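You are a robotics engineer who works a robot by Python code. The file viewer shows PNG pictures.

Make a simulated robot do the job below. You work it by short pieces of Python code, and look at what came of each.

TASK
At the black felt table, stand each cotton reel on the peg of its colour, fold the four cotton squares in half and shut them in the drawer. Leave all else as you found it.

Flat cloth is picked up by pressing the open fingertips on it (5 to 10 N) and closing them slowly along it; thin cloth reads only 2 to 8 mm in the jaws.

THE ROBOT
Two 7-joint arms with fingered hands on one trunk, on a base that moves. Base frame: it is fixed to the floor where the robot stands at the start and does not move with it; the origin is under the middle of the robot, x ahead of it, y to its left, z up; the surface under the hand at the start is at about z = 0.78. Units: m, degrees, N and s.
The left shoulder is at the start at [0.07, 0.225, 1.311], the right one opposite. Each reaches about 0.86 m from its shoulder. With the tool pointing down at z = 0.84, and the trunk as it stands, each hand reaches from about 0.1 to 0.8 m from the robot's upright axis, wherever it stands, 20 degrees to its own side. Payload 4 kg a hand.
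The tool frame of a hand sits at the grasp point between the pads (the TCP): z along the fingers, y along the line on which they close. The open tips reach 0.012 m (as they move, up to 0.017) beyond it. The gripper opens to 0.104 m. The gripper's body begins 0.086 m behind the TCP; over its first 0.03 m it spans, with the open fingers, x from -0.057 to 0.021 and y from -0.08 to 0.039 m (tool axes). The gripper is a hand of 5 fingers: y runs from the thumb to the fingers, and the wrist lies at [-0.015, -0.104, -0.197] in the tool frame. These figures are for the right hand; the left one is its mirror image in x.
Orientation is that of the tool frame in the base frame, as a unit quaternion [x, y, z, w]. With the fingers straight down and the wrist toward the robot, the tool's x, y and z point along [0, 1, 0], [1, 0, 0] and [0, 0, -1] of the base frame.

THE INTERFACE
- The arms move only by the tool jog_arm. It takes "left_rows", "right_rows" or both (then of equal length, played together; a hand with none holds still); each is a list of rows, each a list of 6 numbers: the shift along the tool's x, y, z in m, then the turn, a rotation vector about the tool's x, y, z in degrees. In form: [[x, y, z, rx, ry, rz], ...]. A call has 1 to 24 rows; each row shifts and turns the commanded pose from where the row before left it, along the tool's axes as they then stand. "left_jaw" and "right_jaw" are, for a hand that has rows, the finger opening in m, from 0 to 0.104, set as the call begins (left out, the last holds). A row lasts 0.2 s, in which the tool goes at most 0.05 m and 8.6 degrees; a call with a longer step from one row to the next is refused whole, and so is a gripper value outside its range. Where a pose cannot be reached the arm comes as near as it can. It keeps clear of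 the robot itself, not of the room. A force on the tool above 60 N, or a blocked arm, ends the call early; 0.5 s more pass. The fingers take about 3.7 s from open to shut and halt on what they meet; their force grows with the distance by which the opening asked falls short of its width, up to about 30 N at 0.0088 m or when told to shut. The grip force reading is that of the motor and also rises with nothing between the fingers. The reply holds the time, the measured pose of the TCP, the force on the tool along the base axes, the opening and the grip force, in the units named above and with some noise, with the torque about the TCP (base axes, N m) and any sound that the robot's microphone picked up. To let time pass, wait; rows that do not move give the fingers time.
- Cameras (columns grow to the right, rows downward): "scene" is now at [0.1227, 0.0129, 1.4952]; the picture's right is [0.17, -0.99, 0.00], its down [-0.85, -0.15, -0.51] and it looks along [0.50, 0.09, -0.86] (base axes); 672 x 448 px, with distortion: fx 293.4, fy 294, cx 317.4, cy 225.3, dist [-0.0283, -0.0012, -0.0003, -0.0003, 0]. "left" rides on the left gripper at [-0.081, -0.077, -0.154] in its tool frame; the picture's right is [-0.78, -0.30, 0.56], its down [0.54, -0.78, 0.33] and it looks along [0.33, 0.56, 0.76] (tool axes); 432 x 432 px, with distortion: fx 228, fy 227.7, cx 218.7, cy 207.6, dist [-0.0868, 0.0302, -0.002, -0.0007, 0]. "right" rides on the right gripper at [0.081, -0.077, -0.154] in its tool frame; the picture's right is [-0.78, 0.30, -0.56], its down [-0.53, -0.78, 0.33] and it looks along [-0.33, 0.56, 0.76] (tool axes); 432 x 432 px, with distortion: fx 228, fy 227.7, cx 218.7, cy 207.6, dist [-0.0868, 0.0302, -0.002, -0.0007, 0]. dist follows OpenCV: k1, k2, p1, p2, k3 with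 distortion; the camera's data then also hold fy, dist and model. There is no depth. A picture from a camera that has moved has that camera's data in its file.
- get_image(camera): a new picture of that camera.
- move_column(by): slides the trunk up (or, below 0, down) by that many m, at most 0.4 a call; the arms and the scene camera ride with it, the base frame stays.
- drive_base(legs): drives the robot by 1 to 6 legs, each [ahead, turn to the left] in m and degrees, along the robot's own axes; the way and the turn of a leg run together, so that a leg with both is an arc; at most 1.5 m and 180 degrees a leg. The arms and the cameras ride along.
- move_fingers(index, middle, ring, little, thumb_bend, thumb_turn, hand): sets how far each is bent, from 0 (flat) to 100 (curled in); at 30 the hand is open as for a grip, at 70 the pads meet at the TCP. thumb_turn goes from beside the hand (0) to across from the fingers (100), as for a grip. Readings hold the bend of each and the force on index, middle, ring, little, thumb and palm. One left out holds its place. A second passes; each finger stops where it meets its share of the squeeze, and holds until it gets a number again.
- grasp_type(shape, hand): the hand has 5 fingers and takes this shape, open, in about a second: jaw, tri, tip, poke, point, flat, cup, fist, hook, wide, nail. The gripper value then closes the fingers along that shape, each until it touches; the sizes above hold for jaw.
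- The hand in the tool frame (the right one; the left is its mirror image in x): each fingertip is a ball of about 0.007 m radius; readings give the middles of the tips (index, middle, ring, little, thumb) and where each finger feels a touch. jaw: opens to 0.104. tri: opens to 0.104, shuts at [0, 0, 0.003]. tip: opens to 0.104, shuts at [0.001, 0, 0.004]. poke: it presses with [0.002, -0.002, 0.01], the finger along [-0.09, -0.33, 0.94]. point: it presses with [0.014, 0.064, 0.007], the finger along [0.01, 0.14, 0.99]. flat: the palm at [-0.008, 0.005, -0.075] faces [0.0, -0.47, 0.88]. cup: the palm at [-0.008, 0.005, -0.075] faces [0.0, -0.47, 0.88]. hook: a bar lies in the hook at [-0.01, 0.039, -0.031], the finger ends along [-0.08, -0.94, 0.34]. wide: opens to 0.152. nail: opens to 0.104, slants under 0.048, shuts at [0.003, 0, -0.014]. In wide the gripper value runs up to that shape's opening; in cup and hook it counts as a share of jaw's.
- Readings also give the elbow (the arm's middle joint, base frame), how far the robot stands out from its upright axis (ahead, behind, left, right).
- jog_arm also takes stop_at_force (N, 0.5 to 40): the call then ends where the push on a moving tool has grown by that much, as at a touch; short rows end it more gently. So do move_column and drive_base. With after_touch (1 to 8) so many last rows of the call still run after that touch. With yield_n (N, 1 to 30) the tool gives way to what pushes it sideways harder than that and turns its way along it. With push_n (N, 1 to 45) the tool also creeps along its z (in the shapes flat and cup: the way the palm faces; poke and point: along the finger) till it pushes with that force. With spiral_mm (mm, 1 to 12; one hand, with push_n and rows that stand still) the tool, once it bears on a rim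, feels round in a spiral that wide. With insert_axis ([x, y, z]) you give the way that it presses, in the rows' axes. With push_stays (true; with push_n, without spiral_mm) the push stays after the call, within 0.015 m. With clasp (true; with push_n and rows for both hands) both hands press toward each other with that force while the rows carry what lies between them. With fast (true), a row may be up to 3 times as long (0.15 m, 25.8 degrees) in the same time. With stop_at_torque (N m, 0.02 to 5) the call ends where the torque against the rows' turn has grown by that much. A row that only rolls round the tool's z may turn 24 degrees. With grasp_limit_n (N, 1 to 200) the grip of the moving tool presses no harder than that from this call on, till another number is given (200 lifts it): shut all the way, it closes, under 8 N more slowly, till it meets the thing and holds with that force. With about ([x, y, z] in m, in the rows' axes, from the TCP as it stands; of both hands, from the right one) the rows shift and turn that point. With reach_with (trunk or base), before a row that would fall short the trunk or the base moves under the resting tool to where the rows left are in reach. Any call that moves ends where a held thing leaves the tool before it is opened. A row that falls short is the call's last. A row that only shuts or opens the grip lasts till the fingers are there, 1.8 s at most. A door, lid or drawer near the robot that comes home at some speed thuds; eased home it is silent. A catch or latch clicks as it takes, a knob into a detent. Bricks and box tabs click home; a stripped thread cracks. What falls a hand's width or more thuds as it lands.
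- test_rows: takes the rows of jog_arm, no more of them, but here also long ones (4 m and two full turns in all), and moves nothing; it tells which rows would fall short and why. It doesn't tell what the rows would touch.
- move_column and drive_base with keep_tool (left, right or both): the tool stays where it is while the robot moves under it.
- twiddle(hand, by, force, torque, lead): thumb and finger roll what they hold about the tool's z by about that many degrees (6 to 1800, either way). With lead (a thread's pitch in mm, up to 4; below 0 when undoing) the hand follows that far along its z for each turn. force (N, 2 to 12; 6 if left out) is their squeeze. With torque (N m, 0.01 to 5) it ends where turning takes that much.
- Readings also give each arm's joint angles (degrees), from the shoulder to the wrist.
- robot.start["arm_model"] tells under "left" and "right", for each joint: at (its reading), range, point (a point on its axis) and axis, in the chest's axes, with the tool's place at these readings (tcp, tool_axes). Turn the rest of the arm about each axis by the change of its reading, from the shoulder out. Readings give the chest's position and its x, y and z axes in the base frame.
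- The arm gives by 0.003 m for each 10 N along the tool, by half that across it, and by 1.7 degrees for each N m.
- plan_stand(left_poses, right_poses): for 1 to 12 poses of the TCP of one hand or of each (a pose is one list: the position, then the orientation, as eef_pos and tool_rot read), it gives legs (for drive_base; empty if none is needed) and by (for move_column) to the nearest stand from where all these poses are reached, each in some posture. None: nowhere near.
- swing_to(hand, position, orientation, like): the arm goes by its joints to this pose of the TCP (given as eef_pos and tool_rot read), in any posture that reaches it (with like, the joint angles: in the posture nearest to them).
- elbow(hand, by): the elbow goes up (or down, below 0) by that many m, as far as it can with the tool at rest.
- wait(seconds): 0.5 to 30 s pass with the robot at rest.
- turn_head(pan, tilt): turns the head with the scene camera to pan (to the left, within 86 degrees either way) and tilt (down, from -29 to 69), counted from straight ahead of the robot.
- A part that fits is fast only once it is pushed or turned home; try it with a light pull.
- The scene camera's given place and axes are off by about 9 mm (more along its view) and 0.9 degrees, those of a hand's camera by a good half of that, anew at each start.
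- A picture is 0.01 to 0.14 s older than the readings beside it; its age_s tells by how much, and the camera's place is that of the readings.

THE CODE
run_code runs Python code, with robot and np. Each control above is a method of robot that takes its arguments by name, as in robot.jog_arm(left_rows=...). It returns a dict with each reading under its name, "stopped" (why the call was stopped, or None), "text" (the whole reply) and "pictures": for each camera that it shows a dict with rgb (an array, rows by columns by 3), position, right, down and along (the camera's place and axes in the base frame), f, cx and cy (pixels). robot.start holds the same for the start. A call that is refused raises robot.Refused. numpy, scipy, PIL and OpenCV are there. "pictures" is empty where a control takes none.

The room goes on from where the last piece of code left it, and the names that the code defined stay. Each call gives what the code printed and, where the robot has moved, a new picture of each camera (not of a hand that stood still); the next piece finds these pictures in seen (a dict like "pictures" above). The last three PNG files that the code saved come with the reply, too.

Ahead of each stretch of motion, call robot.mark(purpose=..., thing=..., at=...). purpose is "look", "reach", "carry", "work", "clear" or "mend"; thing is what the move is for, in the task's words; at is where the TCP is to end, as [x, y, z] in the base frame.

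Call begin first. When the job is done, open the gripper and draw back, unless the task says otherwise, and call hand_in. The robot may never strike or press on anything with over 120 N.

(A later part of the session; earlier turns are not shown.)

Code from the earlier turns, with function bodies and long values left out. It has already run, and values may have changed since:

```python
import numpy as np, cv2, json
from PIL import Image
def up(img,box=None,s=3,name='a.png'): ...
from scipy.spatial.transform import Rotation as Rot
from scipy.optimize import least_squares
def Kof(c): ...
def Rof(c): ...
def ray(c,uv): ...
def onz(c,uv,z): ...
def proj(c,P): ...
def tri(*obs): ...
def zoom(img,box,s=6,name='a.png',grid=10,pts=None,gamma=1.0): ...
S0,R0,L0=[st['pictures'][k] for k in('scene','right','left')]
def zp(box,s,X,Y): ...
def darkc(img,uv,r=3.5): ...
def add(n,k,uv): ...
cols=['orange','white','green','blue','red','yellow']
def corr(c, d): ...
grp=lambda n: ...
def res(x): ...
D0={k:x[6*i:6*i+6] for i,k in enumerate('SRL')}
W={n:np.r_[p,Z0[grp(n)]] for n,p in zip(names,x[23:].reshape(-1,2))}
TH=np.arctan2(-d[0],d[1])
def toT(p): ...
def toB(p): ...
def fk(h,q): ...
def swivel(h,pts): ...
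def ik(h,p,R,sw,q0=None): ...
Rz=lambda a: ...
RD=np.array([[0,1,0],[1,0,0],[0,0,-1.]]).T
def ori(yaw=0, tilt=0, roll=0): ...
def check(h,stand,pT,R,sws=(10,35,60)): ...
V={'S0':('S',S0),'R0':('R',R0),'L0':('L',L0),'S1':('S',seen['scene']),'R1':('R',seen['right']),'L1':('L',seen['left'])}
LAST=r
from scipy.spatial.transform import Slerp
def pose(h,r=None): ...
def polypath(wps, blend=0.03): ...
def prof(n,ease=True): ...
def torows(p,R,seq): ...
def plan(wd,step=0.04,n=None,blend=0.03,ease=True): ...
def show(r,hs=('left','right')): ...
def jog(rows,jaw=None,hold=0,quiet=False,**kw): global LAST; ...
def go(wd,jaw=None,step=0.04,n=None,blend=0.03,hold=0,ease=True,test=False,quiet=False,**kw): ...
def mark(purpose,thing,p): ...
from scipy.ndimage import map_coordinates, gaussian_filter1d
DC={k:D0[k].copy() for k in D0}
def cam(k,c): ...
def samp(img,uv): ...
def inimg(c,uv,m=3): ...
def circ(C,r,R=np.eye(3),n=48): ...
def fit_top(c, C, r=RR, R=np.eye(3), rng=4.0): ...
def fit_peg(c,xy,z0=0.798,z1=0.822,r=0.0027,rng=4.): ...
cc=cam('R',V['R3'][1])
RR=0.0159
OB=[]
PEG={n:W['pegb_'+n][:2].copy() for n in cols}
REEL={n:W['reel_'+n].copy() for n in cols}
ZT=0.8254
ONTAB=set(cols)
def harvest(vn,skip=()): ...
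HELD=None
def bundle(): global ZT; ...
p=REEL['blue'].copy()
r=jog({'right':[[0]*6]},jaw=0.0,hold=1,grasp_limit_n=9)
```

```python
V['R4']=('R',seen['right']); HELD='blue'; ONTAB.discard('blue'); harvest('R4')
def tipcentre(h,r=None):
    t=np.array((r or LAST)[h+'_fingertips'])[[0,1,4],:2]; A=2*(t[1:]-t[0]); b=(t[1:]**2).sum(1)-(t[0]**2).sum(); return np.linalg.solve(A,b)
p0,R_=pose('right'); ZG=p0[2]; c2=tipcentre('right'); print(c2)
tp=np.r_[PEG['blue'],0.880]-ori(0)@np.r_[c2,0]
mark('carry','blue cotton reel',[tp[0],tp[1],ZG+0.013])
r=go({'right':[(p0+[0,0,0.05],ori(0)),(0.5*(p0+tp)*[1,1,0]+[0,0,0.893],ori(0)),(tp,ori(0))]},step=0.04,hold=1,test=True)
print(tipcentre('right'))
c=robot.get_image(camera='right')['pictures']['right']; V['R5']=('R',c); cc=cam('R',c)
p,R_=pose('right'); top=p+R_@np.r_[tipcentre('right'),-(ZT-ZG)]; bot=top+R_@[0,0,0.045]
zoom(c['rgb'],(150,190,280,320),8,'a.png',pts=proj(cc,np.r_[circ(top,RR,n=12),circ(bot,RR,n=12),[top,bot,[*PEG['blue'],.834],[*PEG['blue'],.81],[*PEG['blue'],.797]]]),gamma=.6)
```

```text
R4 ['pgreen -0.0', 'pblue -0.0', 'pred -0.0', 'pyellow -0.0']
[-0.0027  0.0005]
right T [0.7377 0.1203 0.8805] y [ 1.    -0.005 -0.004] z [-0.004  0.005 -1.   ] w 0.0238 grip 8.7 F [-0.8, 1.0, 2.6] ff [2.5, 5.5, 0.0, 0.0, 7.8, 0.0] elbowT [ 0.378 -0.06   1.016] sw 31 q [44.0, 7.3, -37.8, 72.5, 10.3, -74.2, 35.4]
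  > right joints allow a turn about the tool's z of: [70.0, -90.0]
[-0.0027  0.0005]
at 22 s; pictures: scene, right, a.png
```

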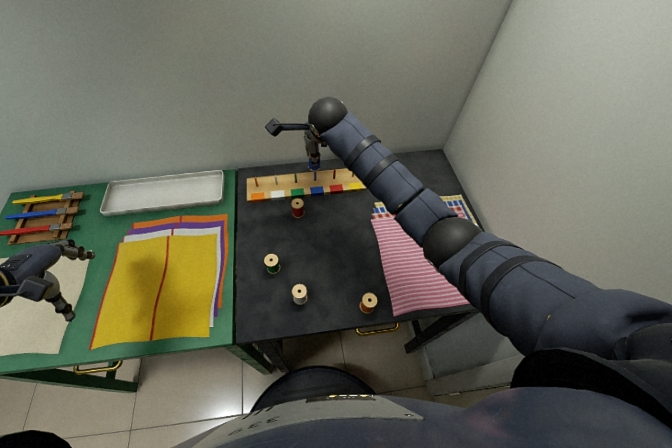

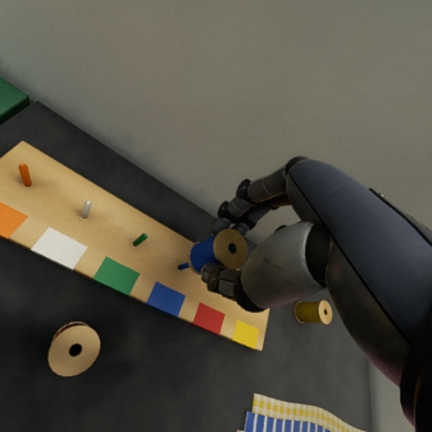

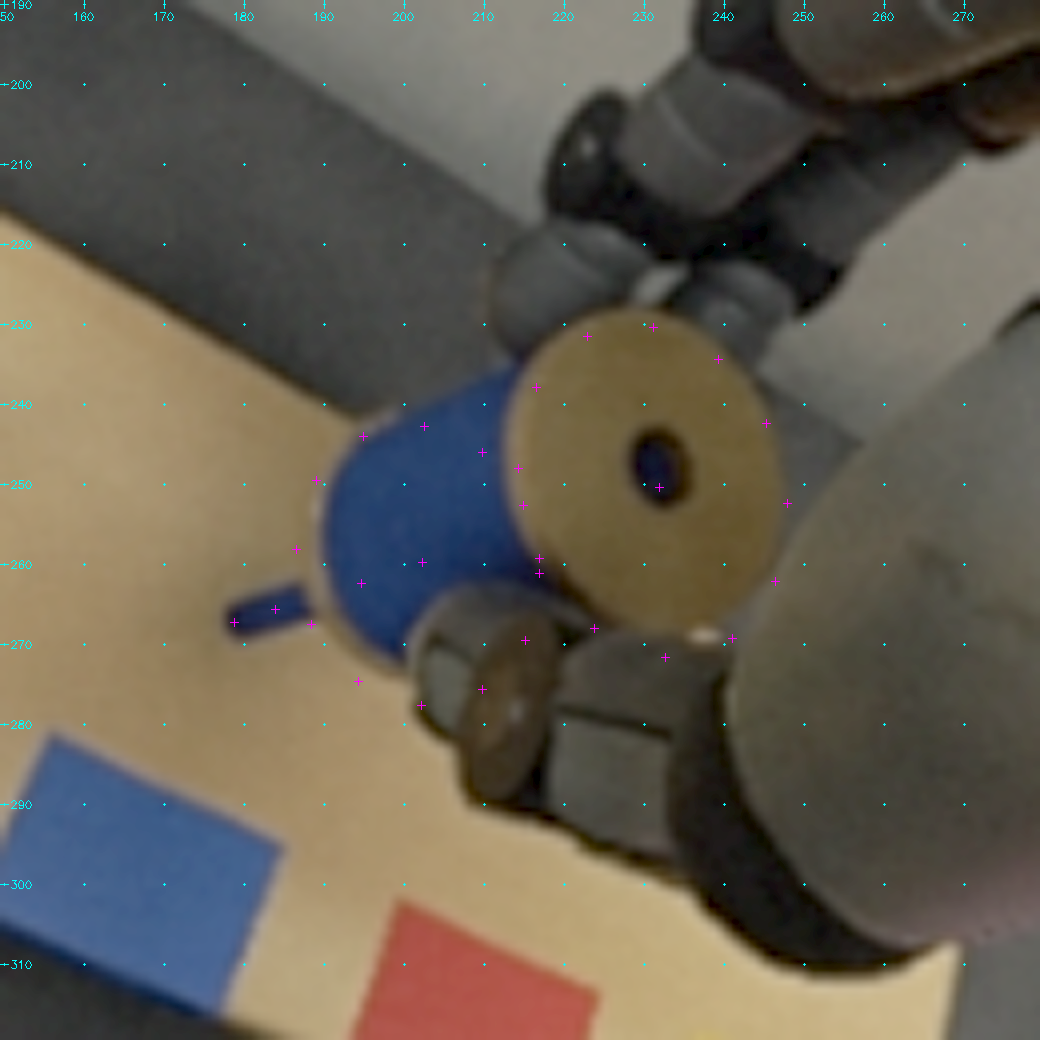

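```python
harvest('R5',skip=('pblue','pred','pyellow')); bundle()
def reelpts(top,ax,H=0.042,n=16):
    R=np.eye(3); return np.r_[circ(top,RR,n=n),circ(top+ax*H,RR,n=n),[top,top+ax*H]]
ims=[]
for vn,n in(('R3','blue'),('R4','red'),('R1','orange')):
    cc=cam('R',V[vn][1]); u,v=proj(cc,REEL[n]-[0,0,.02]).astype(int); u=min(max(u,40),390);v=min(max(v,40),390)
    ims.append(zoom(cc['rgb'],(u-40,v-40,u+40,v+40),7,'t.png',pts=proj(cc,reelpts(REEL[n],np.array([0,0,-1.]))),gamma=.6))
cc=cam('R',V['R5'][1]); p,R_=pose('right'); zt=ZT+p[2]-ZG
uv=darkc(cc['rgb'],(232,248),7); top=onz(cc,uv,zt); f=fit_top(cc,top); print(uv,f); top=onz(cc,f[0],zt)
print('top',toT(top),'in tool',R_.T@(top-p),'peg',toT(PEG['blue']))
ims.append(zoom(cc['rgb'],(172,212,252,292),7,'t.png',pts=proj(cc,np.r_[reelpts(top,R_[:,2]),[[*PEG['blue'],.797],[*PEG['blue'],.81]]]),gamma=.6))
Image.fromarray(np.vstack([np.hstack(ims[:2]),np.hstack(ims[2:])])).save('a.png')
```

```text
R5 ['porange -0.0', 'pgreen -0.0']
S [-0.4034  0.1215  0.163 ] [-0.0007  0.0035  0.0007]
R [ 0.3301 -0.1022 -0.106 ] [ 0.0002 -0.0005  0.0055]
L [0.0618 0.0462 0.0737] [-0.0008  0.0009 -0.0095]
ZT 0.8289 +-0.0037 rms 0.32
orange peg [0.7374 0.2795] [0.003  0.0022] reel [0.3716 0.049  0.8289]
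white peg [0.7376 0.2255] [0.003  0.0022] reel [0.4106 0.193  0.8289]
green peg [0.7378 0.1716] [0.003  0.0022] reel [0.4914 0.2488 0.8289]
blue peg [0.7379 0.1176] [0.0031 0.0022] reel [0.5263 0.0505 0.8289]
red peg [0.7381 0.0637] [0.0031 0.0023] reel [0.6419 0.1754 0.8289]
yellow peg [0.7383 0.0098] [0.0031 0.0023] reel [ 0.7667 -0.0949  0.8289]
(np.float64(232.031336277097), np.float64(247.99748299497472)) (array([231.1899, 248.9829]), np.float64(1.0058766405373196), 0.4583333333333333)
top [0.7389 0.1185 0.8941] in tool [-0.0017  0.0012 -0.0136] peg [0.7379 0.1176]
at 22 s; pictures: t.png, a.png
```

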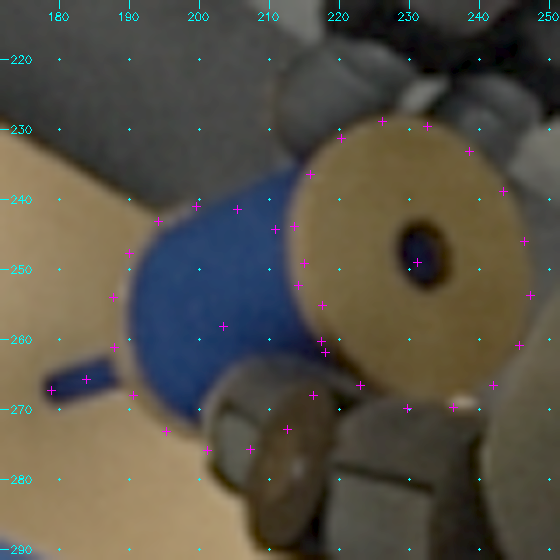

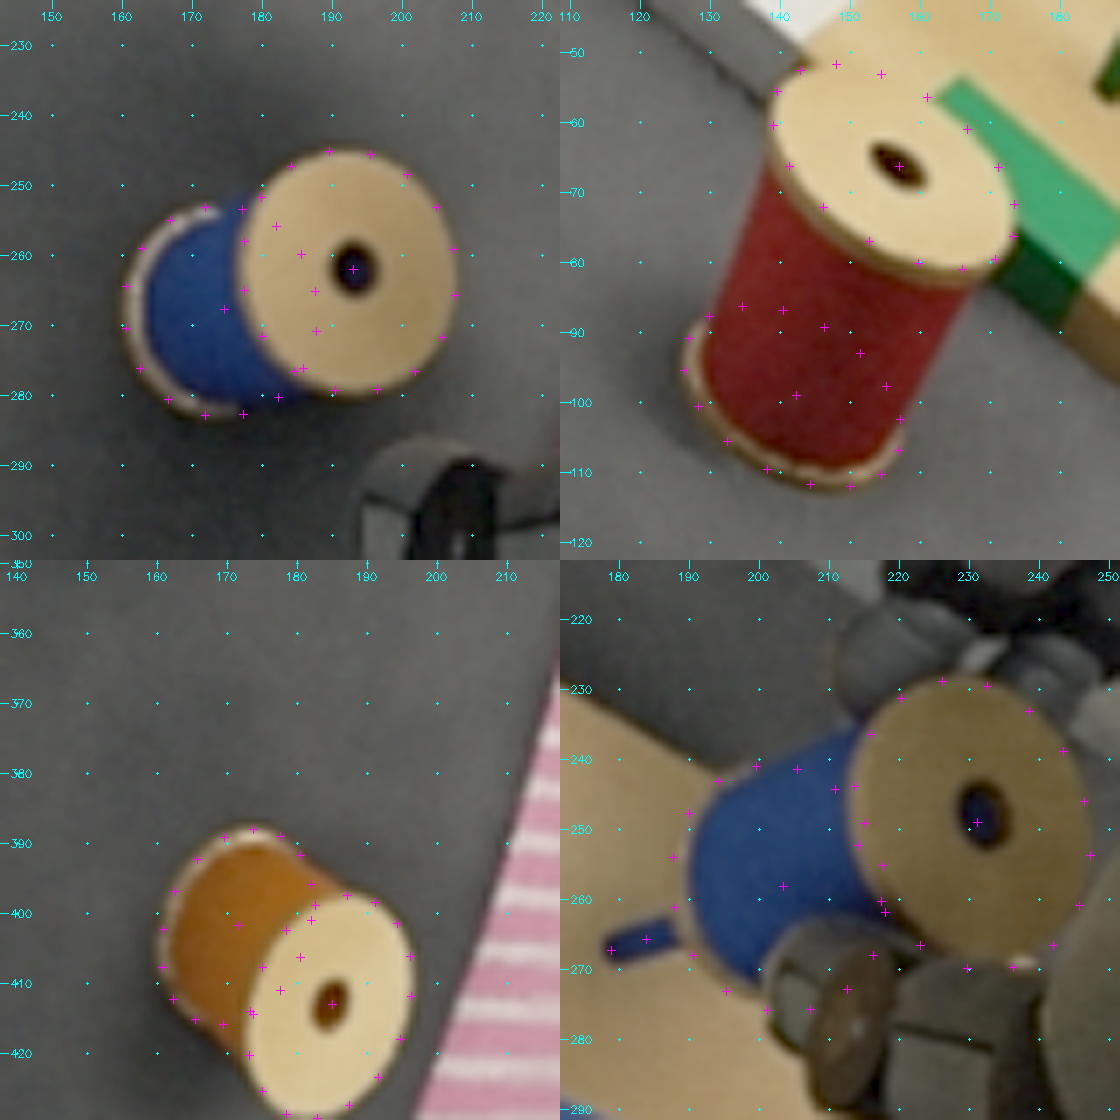

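```python
p,R_=pose('right'); q=p+toB([-0.0015,-0.0008,0])
mark('carry','blue cotton reel',[q[0],q[1],ZG+0.012])
r=go({'right':[(q*[1,1,0]+[0,0,0.870],ori(0)),(q*[1,1,0]+[0,0,ZG+0.0115],ori(0))]},step=0.006,blend=0.003,stop_at_force=6)
print(r['right_fingertips'])
c=robot.get_image(camera='right')['pictures']['right']
zoom(c['rgb'],(130,170,300,340),6,'a.png',gamma=.6)
```

```text
right T [0.7362 0.12   0.8283] y [1.    0.005 0.01 ] z [ 0.01   0.006 -1.   ] w 0.024 grip 8.5 F [-0.1, -1.1, 5.5] ff [2.3, 6.3, 0.1, 0.1, 9.0, 0.0] elbowT [ 0.365 -0.057  1.002] sw 31 q [40.7, 6.7, -38.8, 67.3, 7.9, -65.8, 36.0]
  > right joints allow a turn about the tool's z of: [70.0, -80.0]
[[0.0091, 0.0177, 0.0037], [-0.0097, 0.0194, 0.0047], [-0.0247, -0.004, -0.066], [-0.036, -0.0049, -0.0701], [0.0002, -0.0202, 0.0026]]
at 25 s; pictures: scene, right, a.png
```

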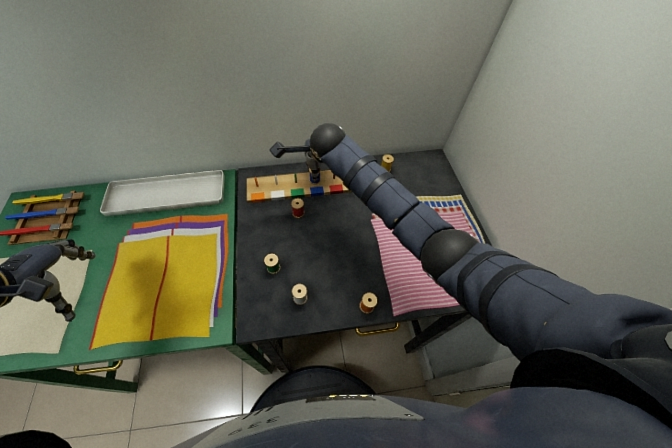

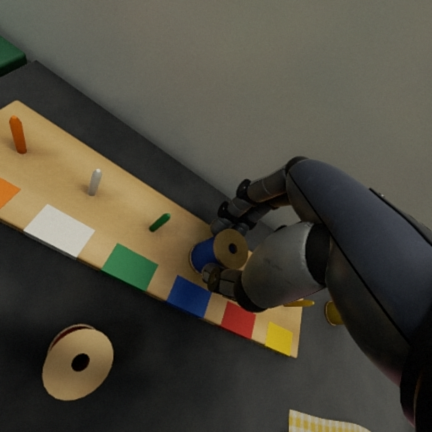

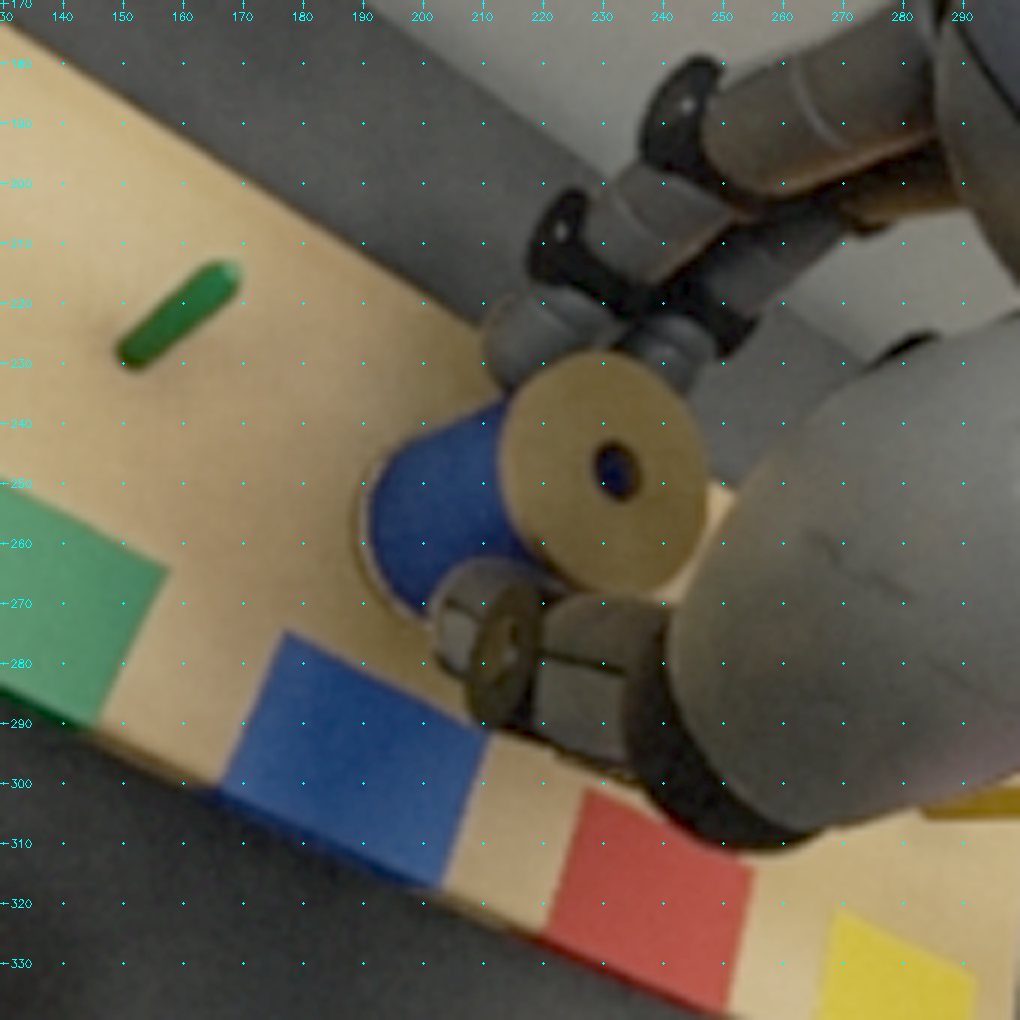

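```python
def up_(p,z): return np.array([p[0],p[1],z])
OFF={'right':toB([-0.0012,0.0019,0]),'left':toB([-0.0012,-0.0019,0])}
def release_and_reach(h,prev,n,yaw=0,tilt=0,jaw=0.052,zc=0.872,rel=True):
    p,R_=pose(h); g=up_(REEL[n],ZT-0.0135)+Rz(yaw)@OFF[h]*0.5; Rg=ori(yaw,tilt)
    if rel:
        mark('clear',prev+' cotton reel',up_(p,zc)); jog({h:[[0]*6]},jaw=jaw,quiet=True)
    mark('reach',n+' cotton reel',g)
    return go({h:[(up_(p,zc+0.012),R_),(up_(g,zc+0.008),Rg),(g,Rg)]},blend=0.025,step=0.035,jaw=jaw,test=True)
def grip_and_carry(h,n,yaw=0,tilt=0):
    global HELD,ZG
    r=jog({h:[[0]*6]},jaw=0.0,hold=1,grasp_limit_n=9)
    if not 0.018<r[h+'_width']<0.032: raise RuntimeError('grip?')
    HELD=n; ONTAB.discard(n); p0,R0_=pose(h); ZG=p0[2]; c2=tipcentre(h); print('tip centre',c2)
    Rp=Rz(yaw-np.degrees(np.arctan2(R0_[1,1],R0_[0,1])-TH))@ori(np.degrees(np.arctan2(R0_[1,1],R0_[0,1])-TH),tilt)
    tp=np.r_[PEG[n],ZG+0.062]+toB([-0.0015,-0.0008*(1 if h=='right' else -1),0])-(Rp@np.r_[c2,0])*[1,1,0]
    mark('carry',n+' cotton reel',up_(tp,ZG+0.012))
    r=go({h:[(p0+[0,0,0.07],R0_),(up_(0.4*p0+0.6*tp,ZG+0.082),Rp),(tp,Rp)]},step=0.04,hold=1,test=True)
    return Rp
def lineup(h,n,hole0=None):
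    k=h[0].upper(); c=robot.get_image(camera=h)['pictures'][h]; vn=k+str(len(V)); V[vn]=(k,c); cc=cam(k,c)
    p,R_=pose(h); zt=ZT+p[2]-ZG; g=p+R_@np.r_[tipcentre(h),0]; g[2]=zt
    uv=darkc(cc['rgb'],tuple(proj(cc,g)),7); top=onz(cc,uv,zt); print('hole',np.round(uv,1),'top-peg',toT(top[:2]-PEG[n]),'tips-peg',toT(g[:2]-PEG[n]))
    u,v=np.round(uv).astype(int); s=-1 if h=='right' else 1; u+=s*20
    zoom(cc['rgb'],(u-50,v-35,u+50,v+50),10,'a.png',pts=proj(cc,np.r_[reelpts(top,np.array([0,0,-1.])),[[*PEG[n],.797],[*PEG[n],.81]]]),gamma=.6)
    return vn,top
release_and_reach('right','blue','red')
Rp=grip_and_carry('right','red')
vn,top=lineup('right','red')
```

```text
right T [0.6416 0.1769 0.8159] y [ 1.     0.003 -0.003] z [-0.003 -0.003 -1.   ] w 0.0519 grip 0.1 F [-1.7, 1.3, 2.4] ff [0.1, 0.0, 0.1, 0.0, 0.0, 0.1] elbowT [ 0.318 -0.052  0.965] sw 28 q [30.5, 6.0, -45.1, 84.7, -0.5, -76.3, 45.9]
  > right joints allow a turn about the tool's z of: [50.0, -130.0]
right T [0.6418 0.1768 0.8163] y [ 1.     0.003 -0.003] z [-0.003 -0.003 -1.   ] w 0.0226 grip 8.9 F [-1.7, 1.2, 2.6] ff [3.4, 4.6, 0.0, 0.0, 7.8, 0.0] elbowT [ 0.318 -0.052  0.965] sw 28 q [30.5, 6.1, -45.1, 84.8, -0.5, -76.3, 45.9]
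  > right joints allow a turn about the tool's z of: [50.0, -130.0]
tip centre [-0.0018 -0.0004]
right T [0.7362 0.0639 0.8776] y [ 1.    -0.005 -0.003] z [-0.003 -0.003 -1.   ] w 0.0223 grip 8.9 F [-0.8, -0.4, 0.1] ff [3.8, 5.1, 0.1, 0.0, 8.8, 0.0] elbowT [ 0.369 -0.102  1.014] sw 36 q [42.6, 14.6, -36.9, 76.4, 15.2, -73.3, 32.9]
  > right joints allow a turn about the tool's z of: [90.0, -90.0]
hole [231.3 250.7] top-peg [-0.0014 -0.0025] tips-peg [-0.0022 -0.0015]
at 33 s; pictures: scene, right, a.png
```

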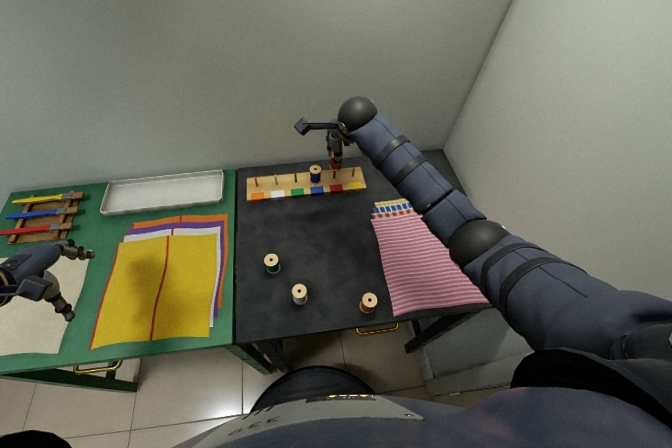

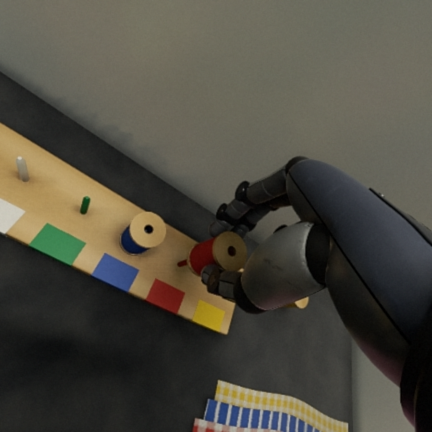

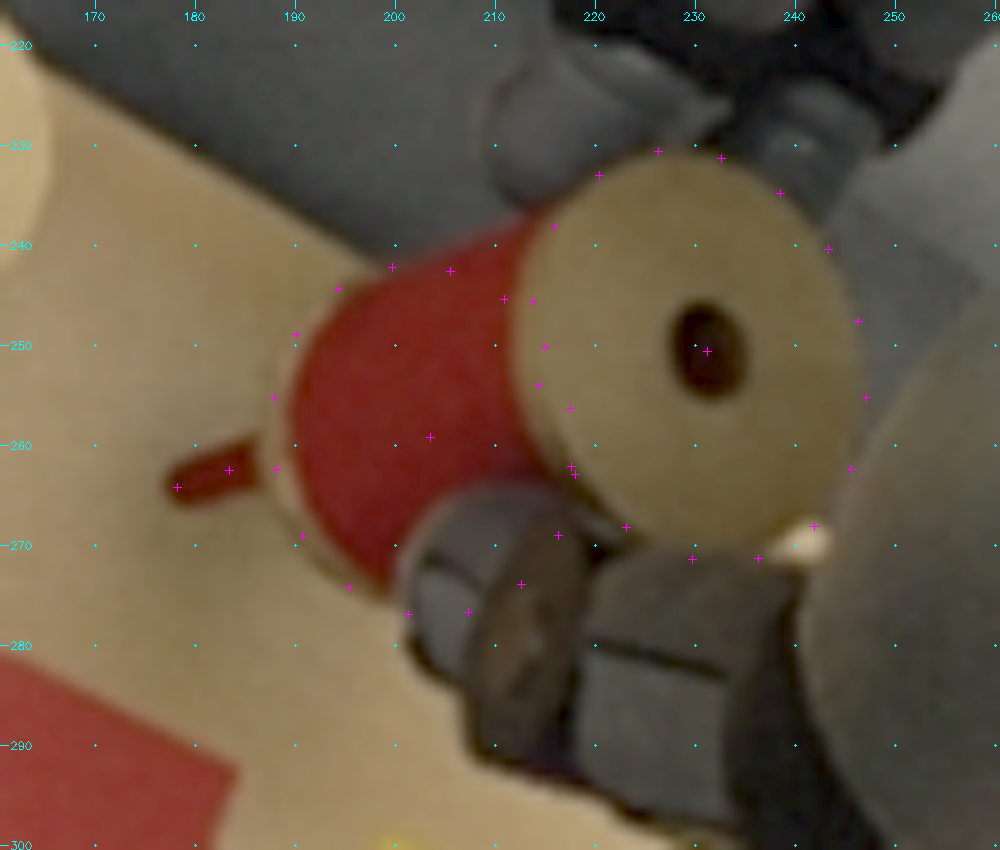

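```python
def seat(h,n,d,Rp):
    p,R_=pose(h); q=p+toB([d[0],d[1],0])
    mark('carry',n+' cotton reel',up_(q,ZG+0.012))
    r=go({h:[(up_(q,ZG+0.055),Rp),(up_(q,ZG+0.0115),Rp)]},step=0.006,blend=0.002,stop_at_force=6)
    print('above grasp height',pose(h)[0][2]-ZG); return r
r=seat('right','red',(0.0017,0.0019),Rp)
c=robot.get_image(camera='right')['pictures']['right']; cc=cam('R',c)
zoom(c['rgb'],(100,130,400,400),4,'a.png',gamma=.6,pts=proj(cc,[toB([0.828,v,0.786]) for v in np.arange(-.3,.3,.05)]))
```

```text
right T [0.7387 0.0664 0.8294] y [ 1.    -0.     0.003] z [ 0.003  0.003 -1.   ] w 0.0214 grip 8.8 F [-0.2, 0.3, 5.8] ff [3.8, 5.4, 0.0, 0.0, 9.5, 0.0] elbowT [ 0.36  -0.094  1.003] sw 35 q [40.2, 13.2, -37.7, 70.2, 13.2, -65.3, 33.0]
  > right joints allow a turn about the tool's z of: [80.0, -80.0]
above grasp height 0.0131
at 36 s; pictures: scene, right, a.png
```

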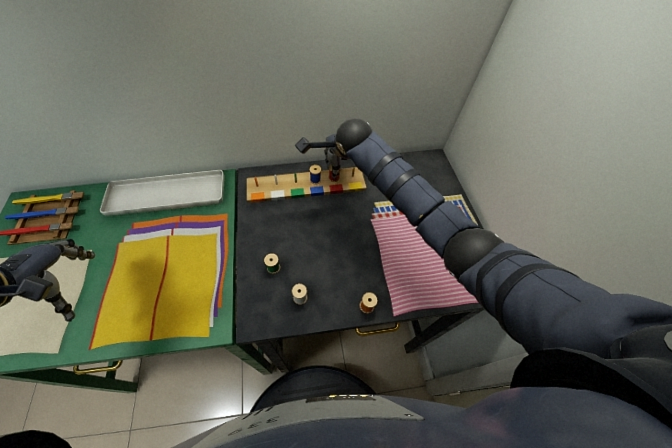

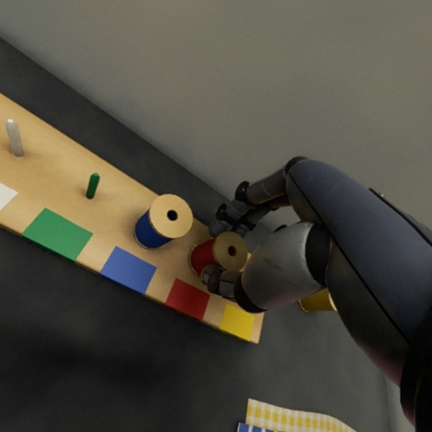

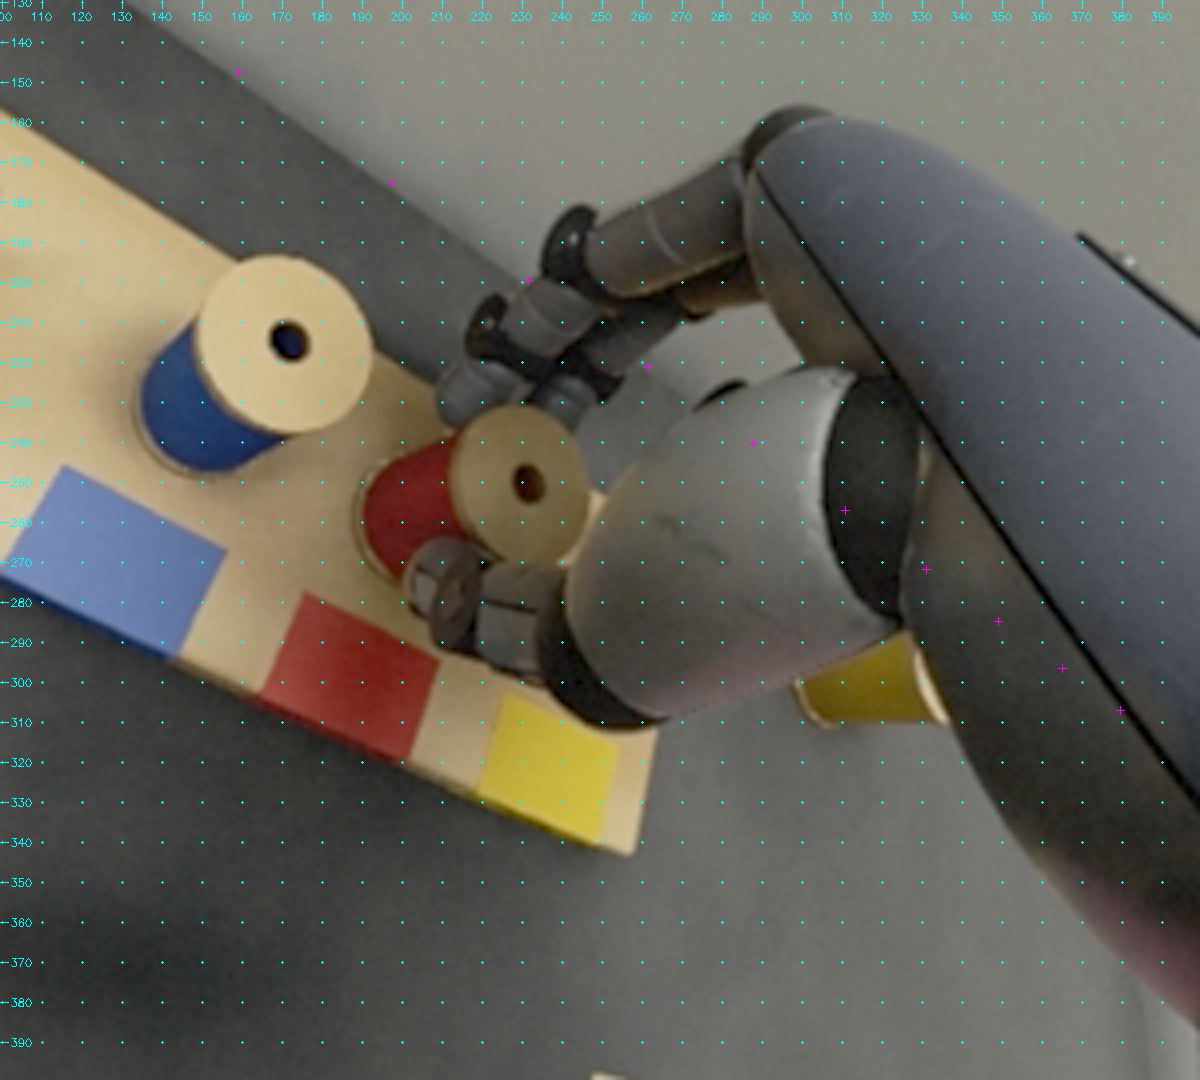

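```python
def toolray(k,c,uv):
    # ray in the tool frame (nominal mount + correction)
    sx=1 if k=='R' else -1
    m=dict(c); m['position']=np.array([0.0812*sx,-0.0774,-0.1541]); 
    Rm=RD.T@Rof(R0 if k=='R' else L0); m['right'],m['down'],m['along']=Rm.T
    return ray(corr(m,DC[k]),uv)
def onx(k,c,uv,x):
    o,d=toolray(k,c,uv); return o+d*(x-o[0])/d[0]
c3=V['R3'][1]
print('open .022: PIP',onx('R',c,(241.5,189),0.015),'DIP',onx('R',c,(221,210),0.015),'MCP',onx('R',c,(296,162),0.012))
print('open .062: tip',onx('R',c3,(223.3,208),0.0082),'PIP',onx('R',c3,(248,177),0.015),'DIP',onx('R',c3,(230,192),0.015))
print('open .104: PIP',onx('R',R0,(252,178),0.015),'DIP',onx('R',R0,(236,186),0.015))
for t in(0,8): check('right',(0.0655,0.1907,0.7,1.2415),[.7667,-.095,.815],ori(0,t),(30,45))
```

```text
open .022: PIP [ 0.015   0.0417 -0.0301] DIP [ 0.015   0.0301 -0.0078] MCP [ 0.012   0.0393 -0.0808]
open .062: tip [0.0082 0.0421 0.004 ] PIP [ 0.015   0.0526 -0.0342] DIP [ 0.015   0.048  -0.0122]
open .104: PIP [ 0.015   0.0475 -0.0406] DIP [ 0.015   0.0511 -0.0193]
   right [ 0.767 -0.095  0.815] sw 30 err 0.0 [ 39.  20. -20.  59.  23. -57.   8.] elbow [ 0.353 -0.135  1.011]
   right [ 0.767 -0.095  0.815] sw 45 err 0.0 [ 43.  26. -34.  59.  31. -53.  16.] elbow [ 0.357 -0.165  1.032]
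   right [ 0.767 -0.095  0.815] sw 30 err 0.0 [ 33.  21. -18.  65.  20. -49.  10.] elbow [ 0.327 -0.141  0.992]
   right [ 0.767 -0.095  0.815] sw 45 err 0.0 [ 37.  28. -32.  65.  25. -46.  20.] elbow [ 0.333 -0.175  1.015]
at 36 s; pictures: none, as the robot has not moved
```

```python
h='right'; p,R_=pose(h); g=up_(REEL['yellow'],ZT-0.0135)+Rz(-40)@OFF[h]*0.5; Rg=ori(-40)
mark('clear','red cotton reel',up_(p,0.88)); jog({h:[[0]*6]},jaw=0.047,quiet=True)
mark('reach','yellow cotton reel',g)
r=go({h:[(up_(p,0.885),R_),(up_(g,0.882),Rg),(up_(g,0.852),Rg)]},blend=0.025,step=0.035,test=True)
c=robot.get_image(camera='right')['pictures']['right']; vn='R'+str(len(V)); V[vn]=('R',c); cc=cam('R',c)
f=fit_top(cc,REEL['yellow'],rng=6); print(f,proj(cc,REEL['yellow']))
zoom(c['rgb'],(100,130,330,360),5,'a.png',gamma=.6,pts=proj(cc,np.r_[[toB([0.826,v,0.786]) for v in np.arange(-.3,.0,.03)],reelpts(REEL['yellow'],np.array([0,0,-1.]))]))
```

```text
right T [ 0.7669 -0.0942  0.8524] y [ 0.766 -0.642 -0.003] z [ 0.     0.004 -1.   ] w 0.0466 grip 0.0 F [-0.6, 0.3, 1.6] ff [0.0, 0.0, 0.1, 0.0, 0.1, 0.1] elbowT [ 0.377 -0.114  1.027] sw 33 q [44.8, 16.2, -28.2, 60.8, 0.1, -76.5, 57.7]
  > right joints allow a turn about the tool's z of: [40.0, -100.0]
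(array([206.4776, 257.2493]), np.float64(0.9413115536495995), 0.8333333333333334) [204.6586 257.3547]
at 41 s; pictures: scene, right, a.png
```

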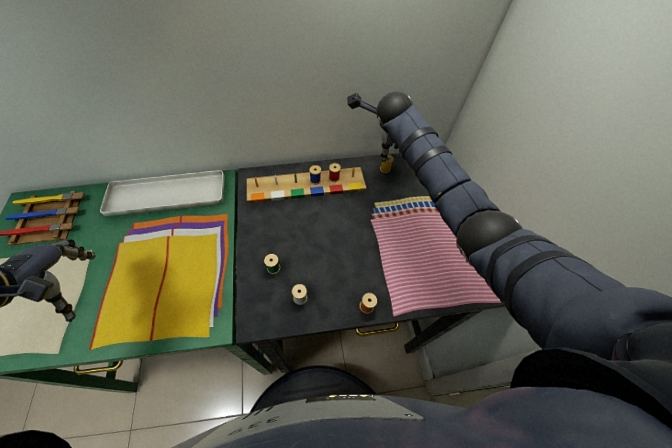

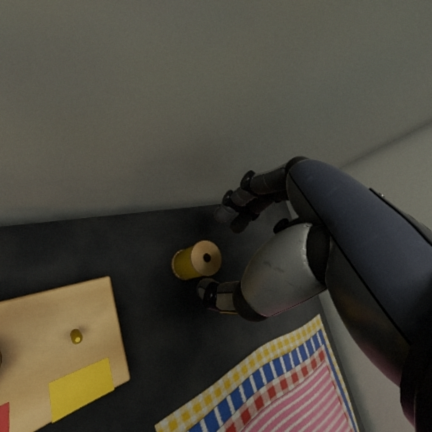

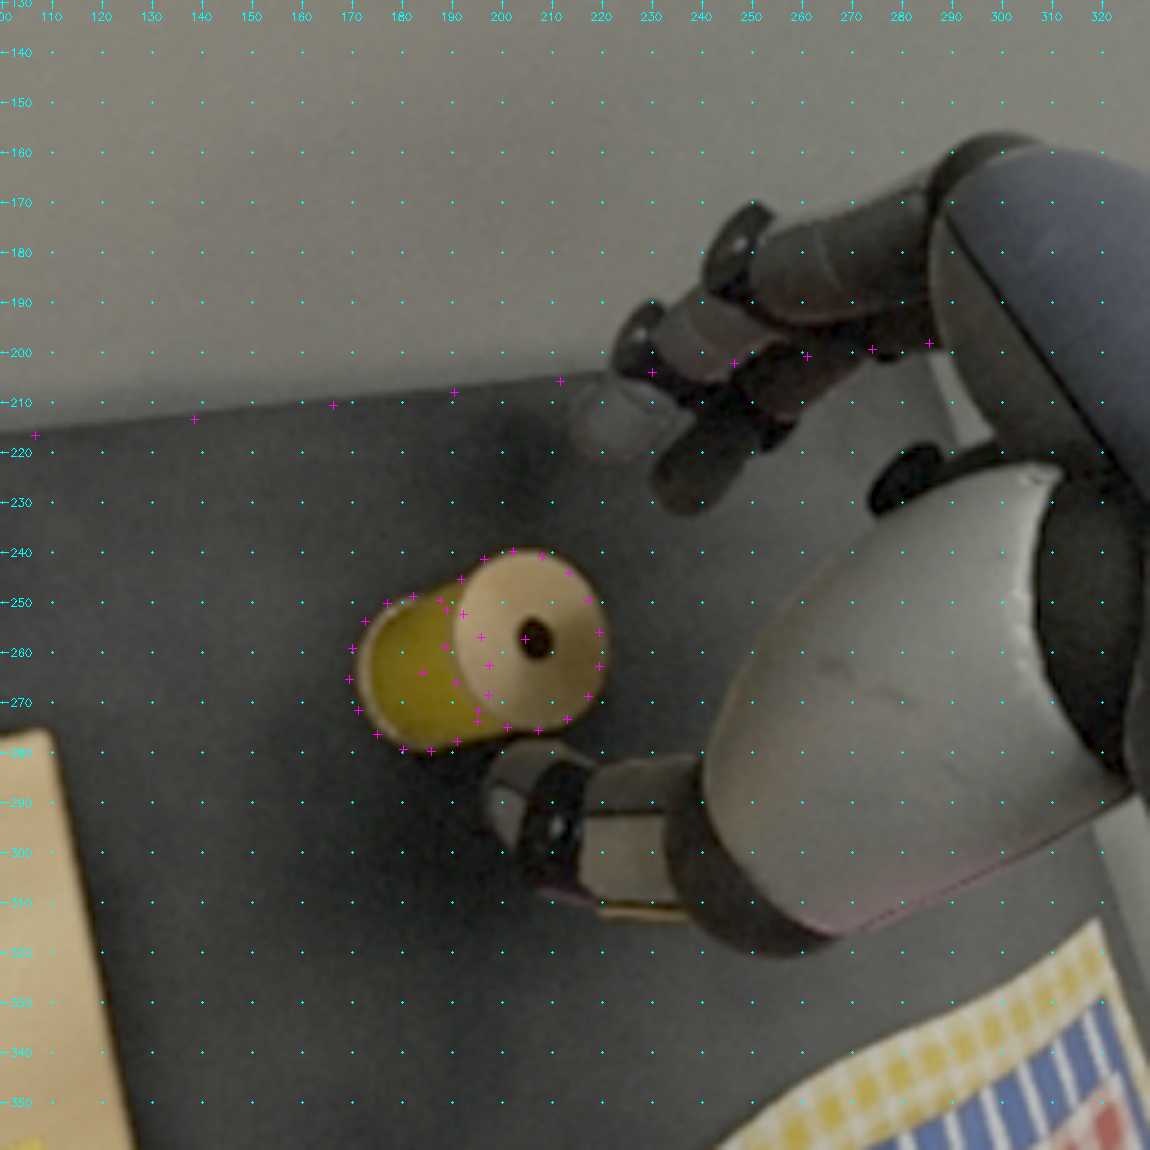

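```python
uv=darkc(cc['rgb'],(206.7,257.4),6.5); OB.append((vn,'reel','yellow',np.array(uv),None))
yp=onz(cc,uv,ZT); print(toT(yp))
g=up_(yp,ZT-0.0135)+Rz(-40)@OFF[h]*0.3
r=go({h:[(g,Rg)]},step=0.02)
Rp=grip_and_carry('right','yellow')
vn,top=lineup('right','yellow')
```

```text
[ 0.7654 -0.0976  0.8289]
right T [ 0.7648 -0.0961  0.8151] y [ 0.766 -0.642  0.002] z [-0.002 -0.005 -1.   ] w 0.0466 grip 0.1 F [2.8, 0.5, 2.5] ff [0.1, 0.1, 0.0, 0.0, 0.1, 0.0] elbowT [ 0.373 -0.108  1.021] sw 33 q [43.4, 15.1, -28.8, 55.8, -1.7, -71.1, 59.3]
  > right joints allow a turn about the tool's z of: [40.0, -90.0]
right T [ 0.7653 -0.0964  0.815 ] y [ 0.766 -0.642  0.002] z [-0.002 -0.005 -1.   ] w 0.0235 grip 8.8 F [1.6, 0.2, 2.4] ff [3.9, 4.5, 0.1, 0.1, 8.3, 0.0] elbowT [ 0.373 -0.108  1.021] sw 33 q [43.5, 15.1, -28.8, 55.7, -1.6, -71.0, 59.3]
  > right joints allow a turn about the tool's z of: [40.0, -90.0]
tip centre [0.0013 0.0001]
right T [0.7364 0.0071 0.8768] y [1.    0.001 0.004] z [ 0.004 -0.002 -1.   ] w 0.0233 grip 9.0 F [1.0, 0.2, 1.1] ff [3.9, 4.5, 0.0, 0.1, 8.5, 0.0] elbowT [ 0.355 -0.134  1.012] sw 37 q [40.1, 20.1, -32.5, 78.5, 19.1, -71.1, 27.4]
  > right joints allow a turn about the tool's z of: [100.0, -90.0]
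hole [230.5 246.1] top-peg [ 0.0006 -0.0026] tips-peg [-0.0018 -0.0014]
at 46 s; pictures: scene, right, a.png
```

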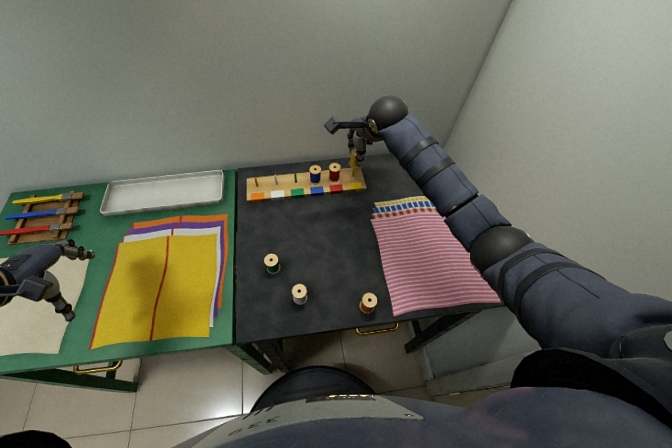

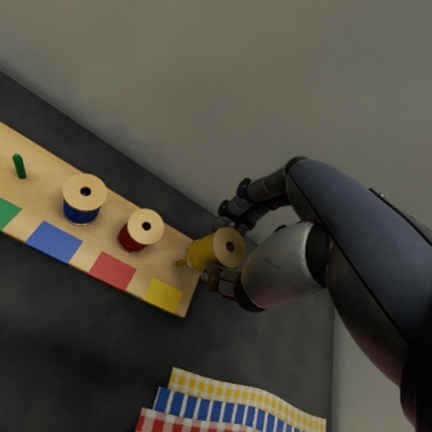

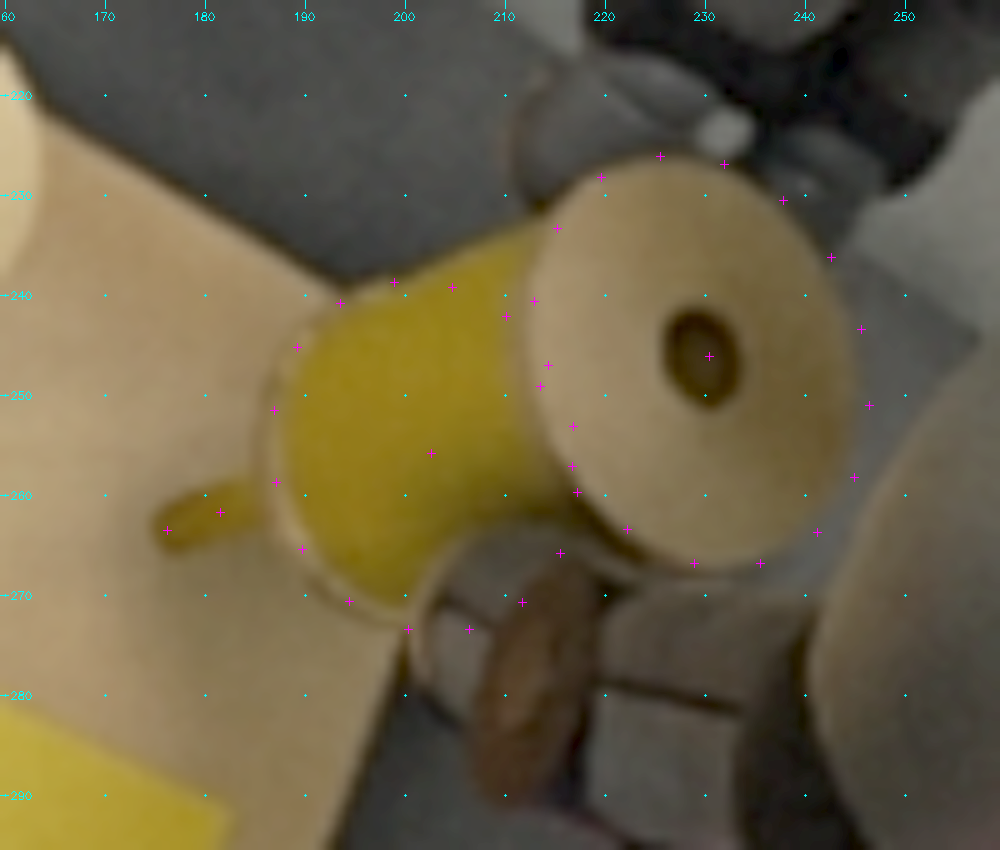

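```python
r=seat('right','yellow',(0.0001,0.0018),Rp)
SA=(0.0655,0.1907,0.7,1.2415)
for p_,y in[([.491,.249,.815],30),([.411,.193,.815],35),([.372,.049,.815],20),([.737,.2795,.83],15),([.737,.2795,.88],15)]: check('right',SA,p_,ori(y),(30,))
```

```text
right T [0.7361 0.0094 0.8286] y [ 1.     0.001 -0.003] z [-0.003  0.    -1.   ] w 0.023 grip 9.6 F [0.7, 0.6, 2.3] ff [4.0, 4.9, 0.1, 0.0, 8.7, 0.0] elbowT [ 0.347 -0.125  1.001] sw 37 q [37.9, 18.4, -33.4, 72.5, 17.3, -64.3, 27.3]
  > right joints allow a turn about the tool's z of: [90.0, -80.0]
above grasp height 0.013600000000000056
   right [0.491 0.249 0.815] sw 30 err 0.0 [ 22.  12. -59. 106.   5. -75.  34.] elbow [ 0.269 -0.085  0.942]
   right [0.411 0.193 0.815] sw 30 err 0.0 [ 10.  24. -58. 123.   4. -75.  31.] elbow [ 0.206 -0.153  0.941]
   right [0.372 0.049 0.815] sw 30 err 0.0 [-23.  32. -27. 137.   1. -67.  24.] elbow [ 0.047 -0.204  0.973]
   right [0.737 0.28  0.83 ] sw 30 err 0.0 [ 51. -11. -46.  43.  10. -56.  30.] elbow [0.395 0.049 1.05 ]
   right [0.737 0.28  0.88 ] sw 30 err 0.0 [ 52. -10. -45.  52.  12. -64.  29.] elbow [0.401 0.04  1.056]
at 49 s; pictures: scene, right
```

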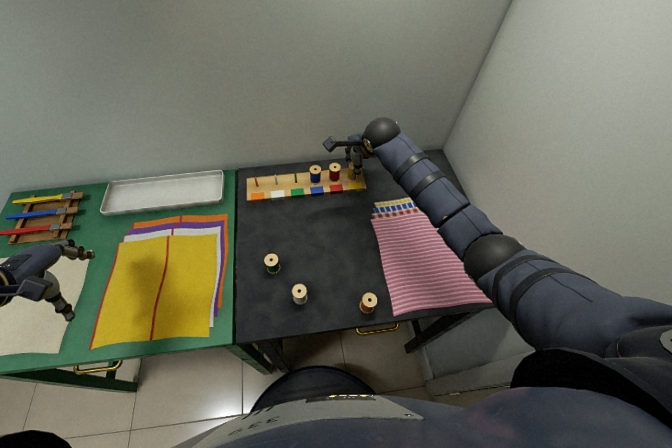

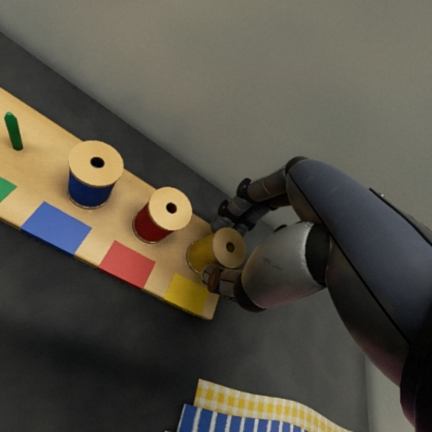

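```python
release_and_reach('right','yellow','green',yaw=20)
Rp=grip_and_carry('right','green',yaw=0)
vn,top=lineup('right','green')
```

```text
right T [0.4905 0.2497 0.8149] y [0.939 0.345 0.001] z [ 0.002 -0.001 -1.   ] w 0.0513 grip 0.2 F [-0.2, -0.2, 2.8] ff [0.0, 0.0, 0.0, 0.0, 0.1, 0.0] elbowT [ 0.261 -0.069  0.937] sw 27 q [20.1, 9.4, -58.8, 106.0, -2.3, -80.2, 42.6]
  > right joints allow a turn about the tool's z of: [40.0, -220.0]
right T [0.4904 0.2496 0.815 ] y [0.939 0.345 0.001] z [ 0.002 -0.001 -1.   ] w 0.0235 grip 6.3 F [-0.2, -0.2, 2.8] ff [3.1, 4.4, 0.0, 0.0, 6.8, 0.0] elbowT [ 0.261 -0.069  0.937] sw 27 q [20.1, 9.4, -58.8, 106.0, -2.3, -80.2, 42.6]
  > right joints allow a turn about the tool's z of: [40.0, -220.0]
tip centre [-0.0022  0.0005]
right T [0.7362 0.1722 0.8772] y [ 1.    -0.005  0.004] z [ 0.004  0.001 -1.   ] w 0.0213 grip 9.3 F [-2.0, 0.9, -0.3] ff [3.3, 5.5, 0.0, 0.1, 8.8, 0.1] elbowT [ 0.383 -0.021  1.019] sw 29 q [45.1, 0.6, -39.4, 67.6, 5.3, -73.7, 38.4]
  > right joints allow a turn about the tool's z of: [50.0, -80.0]
hole [230.5 247.4] top-peg [0.0001 0.0001] tips-peg [-0.0018  0.0004]
at 59 s; pictures: scene, right, a.png
```

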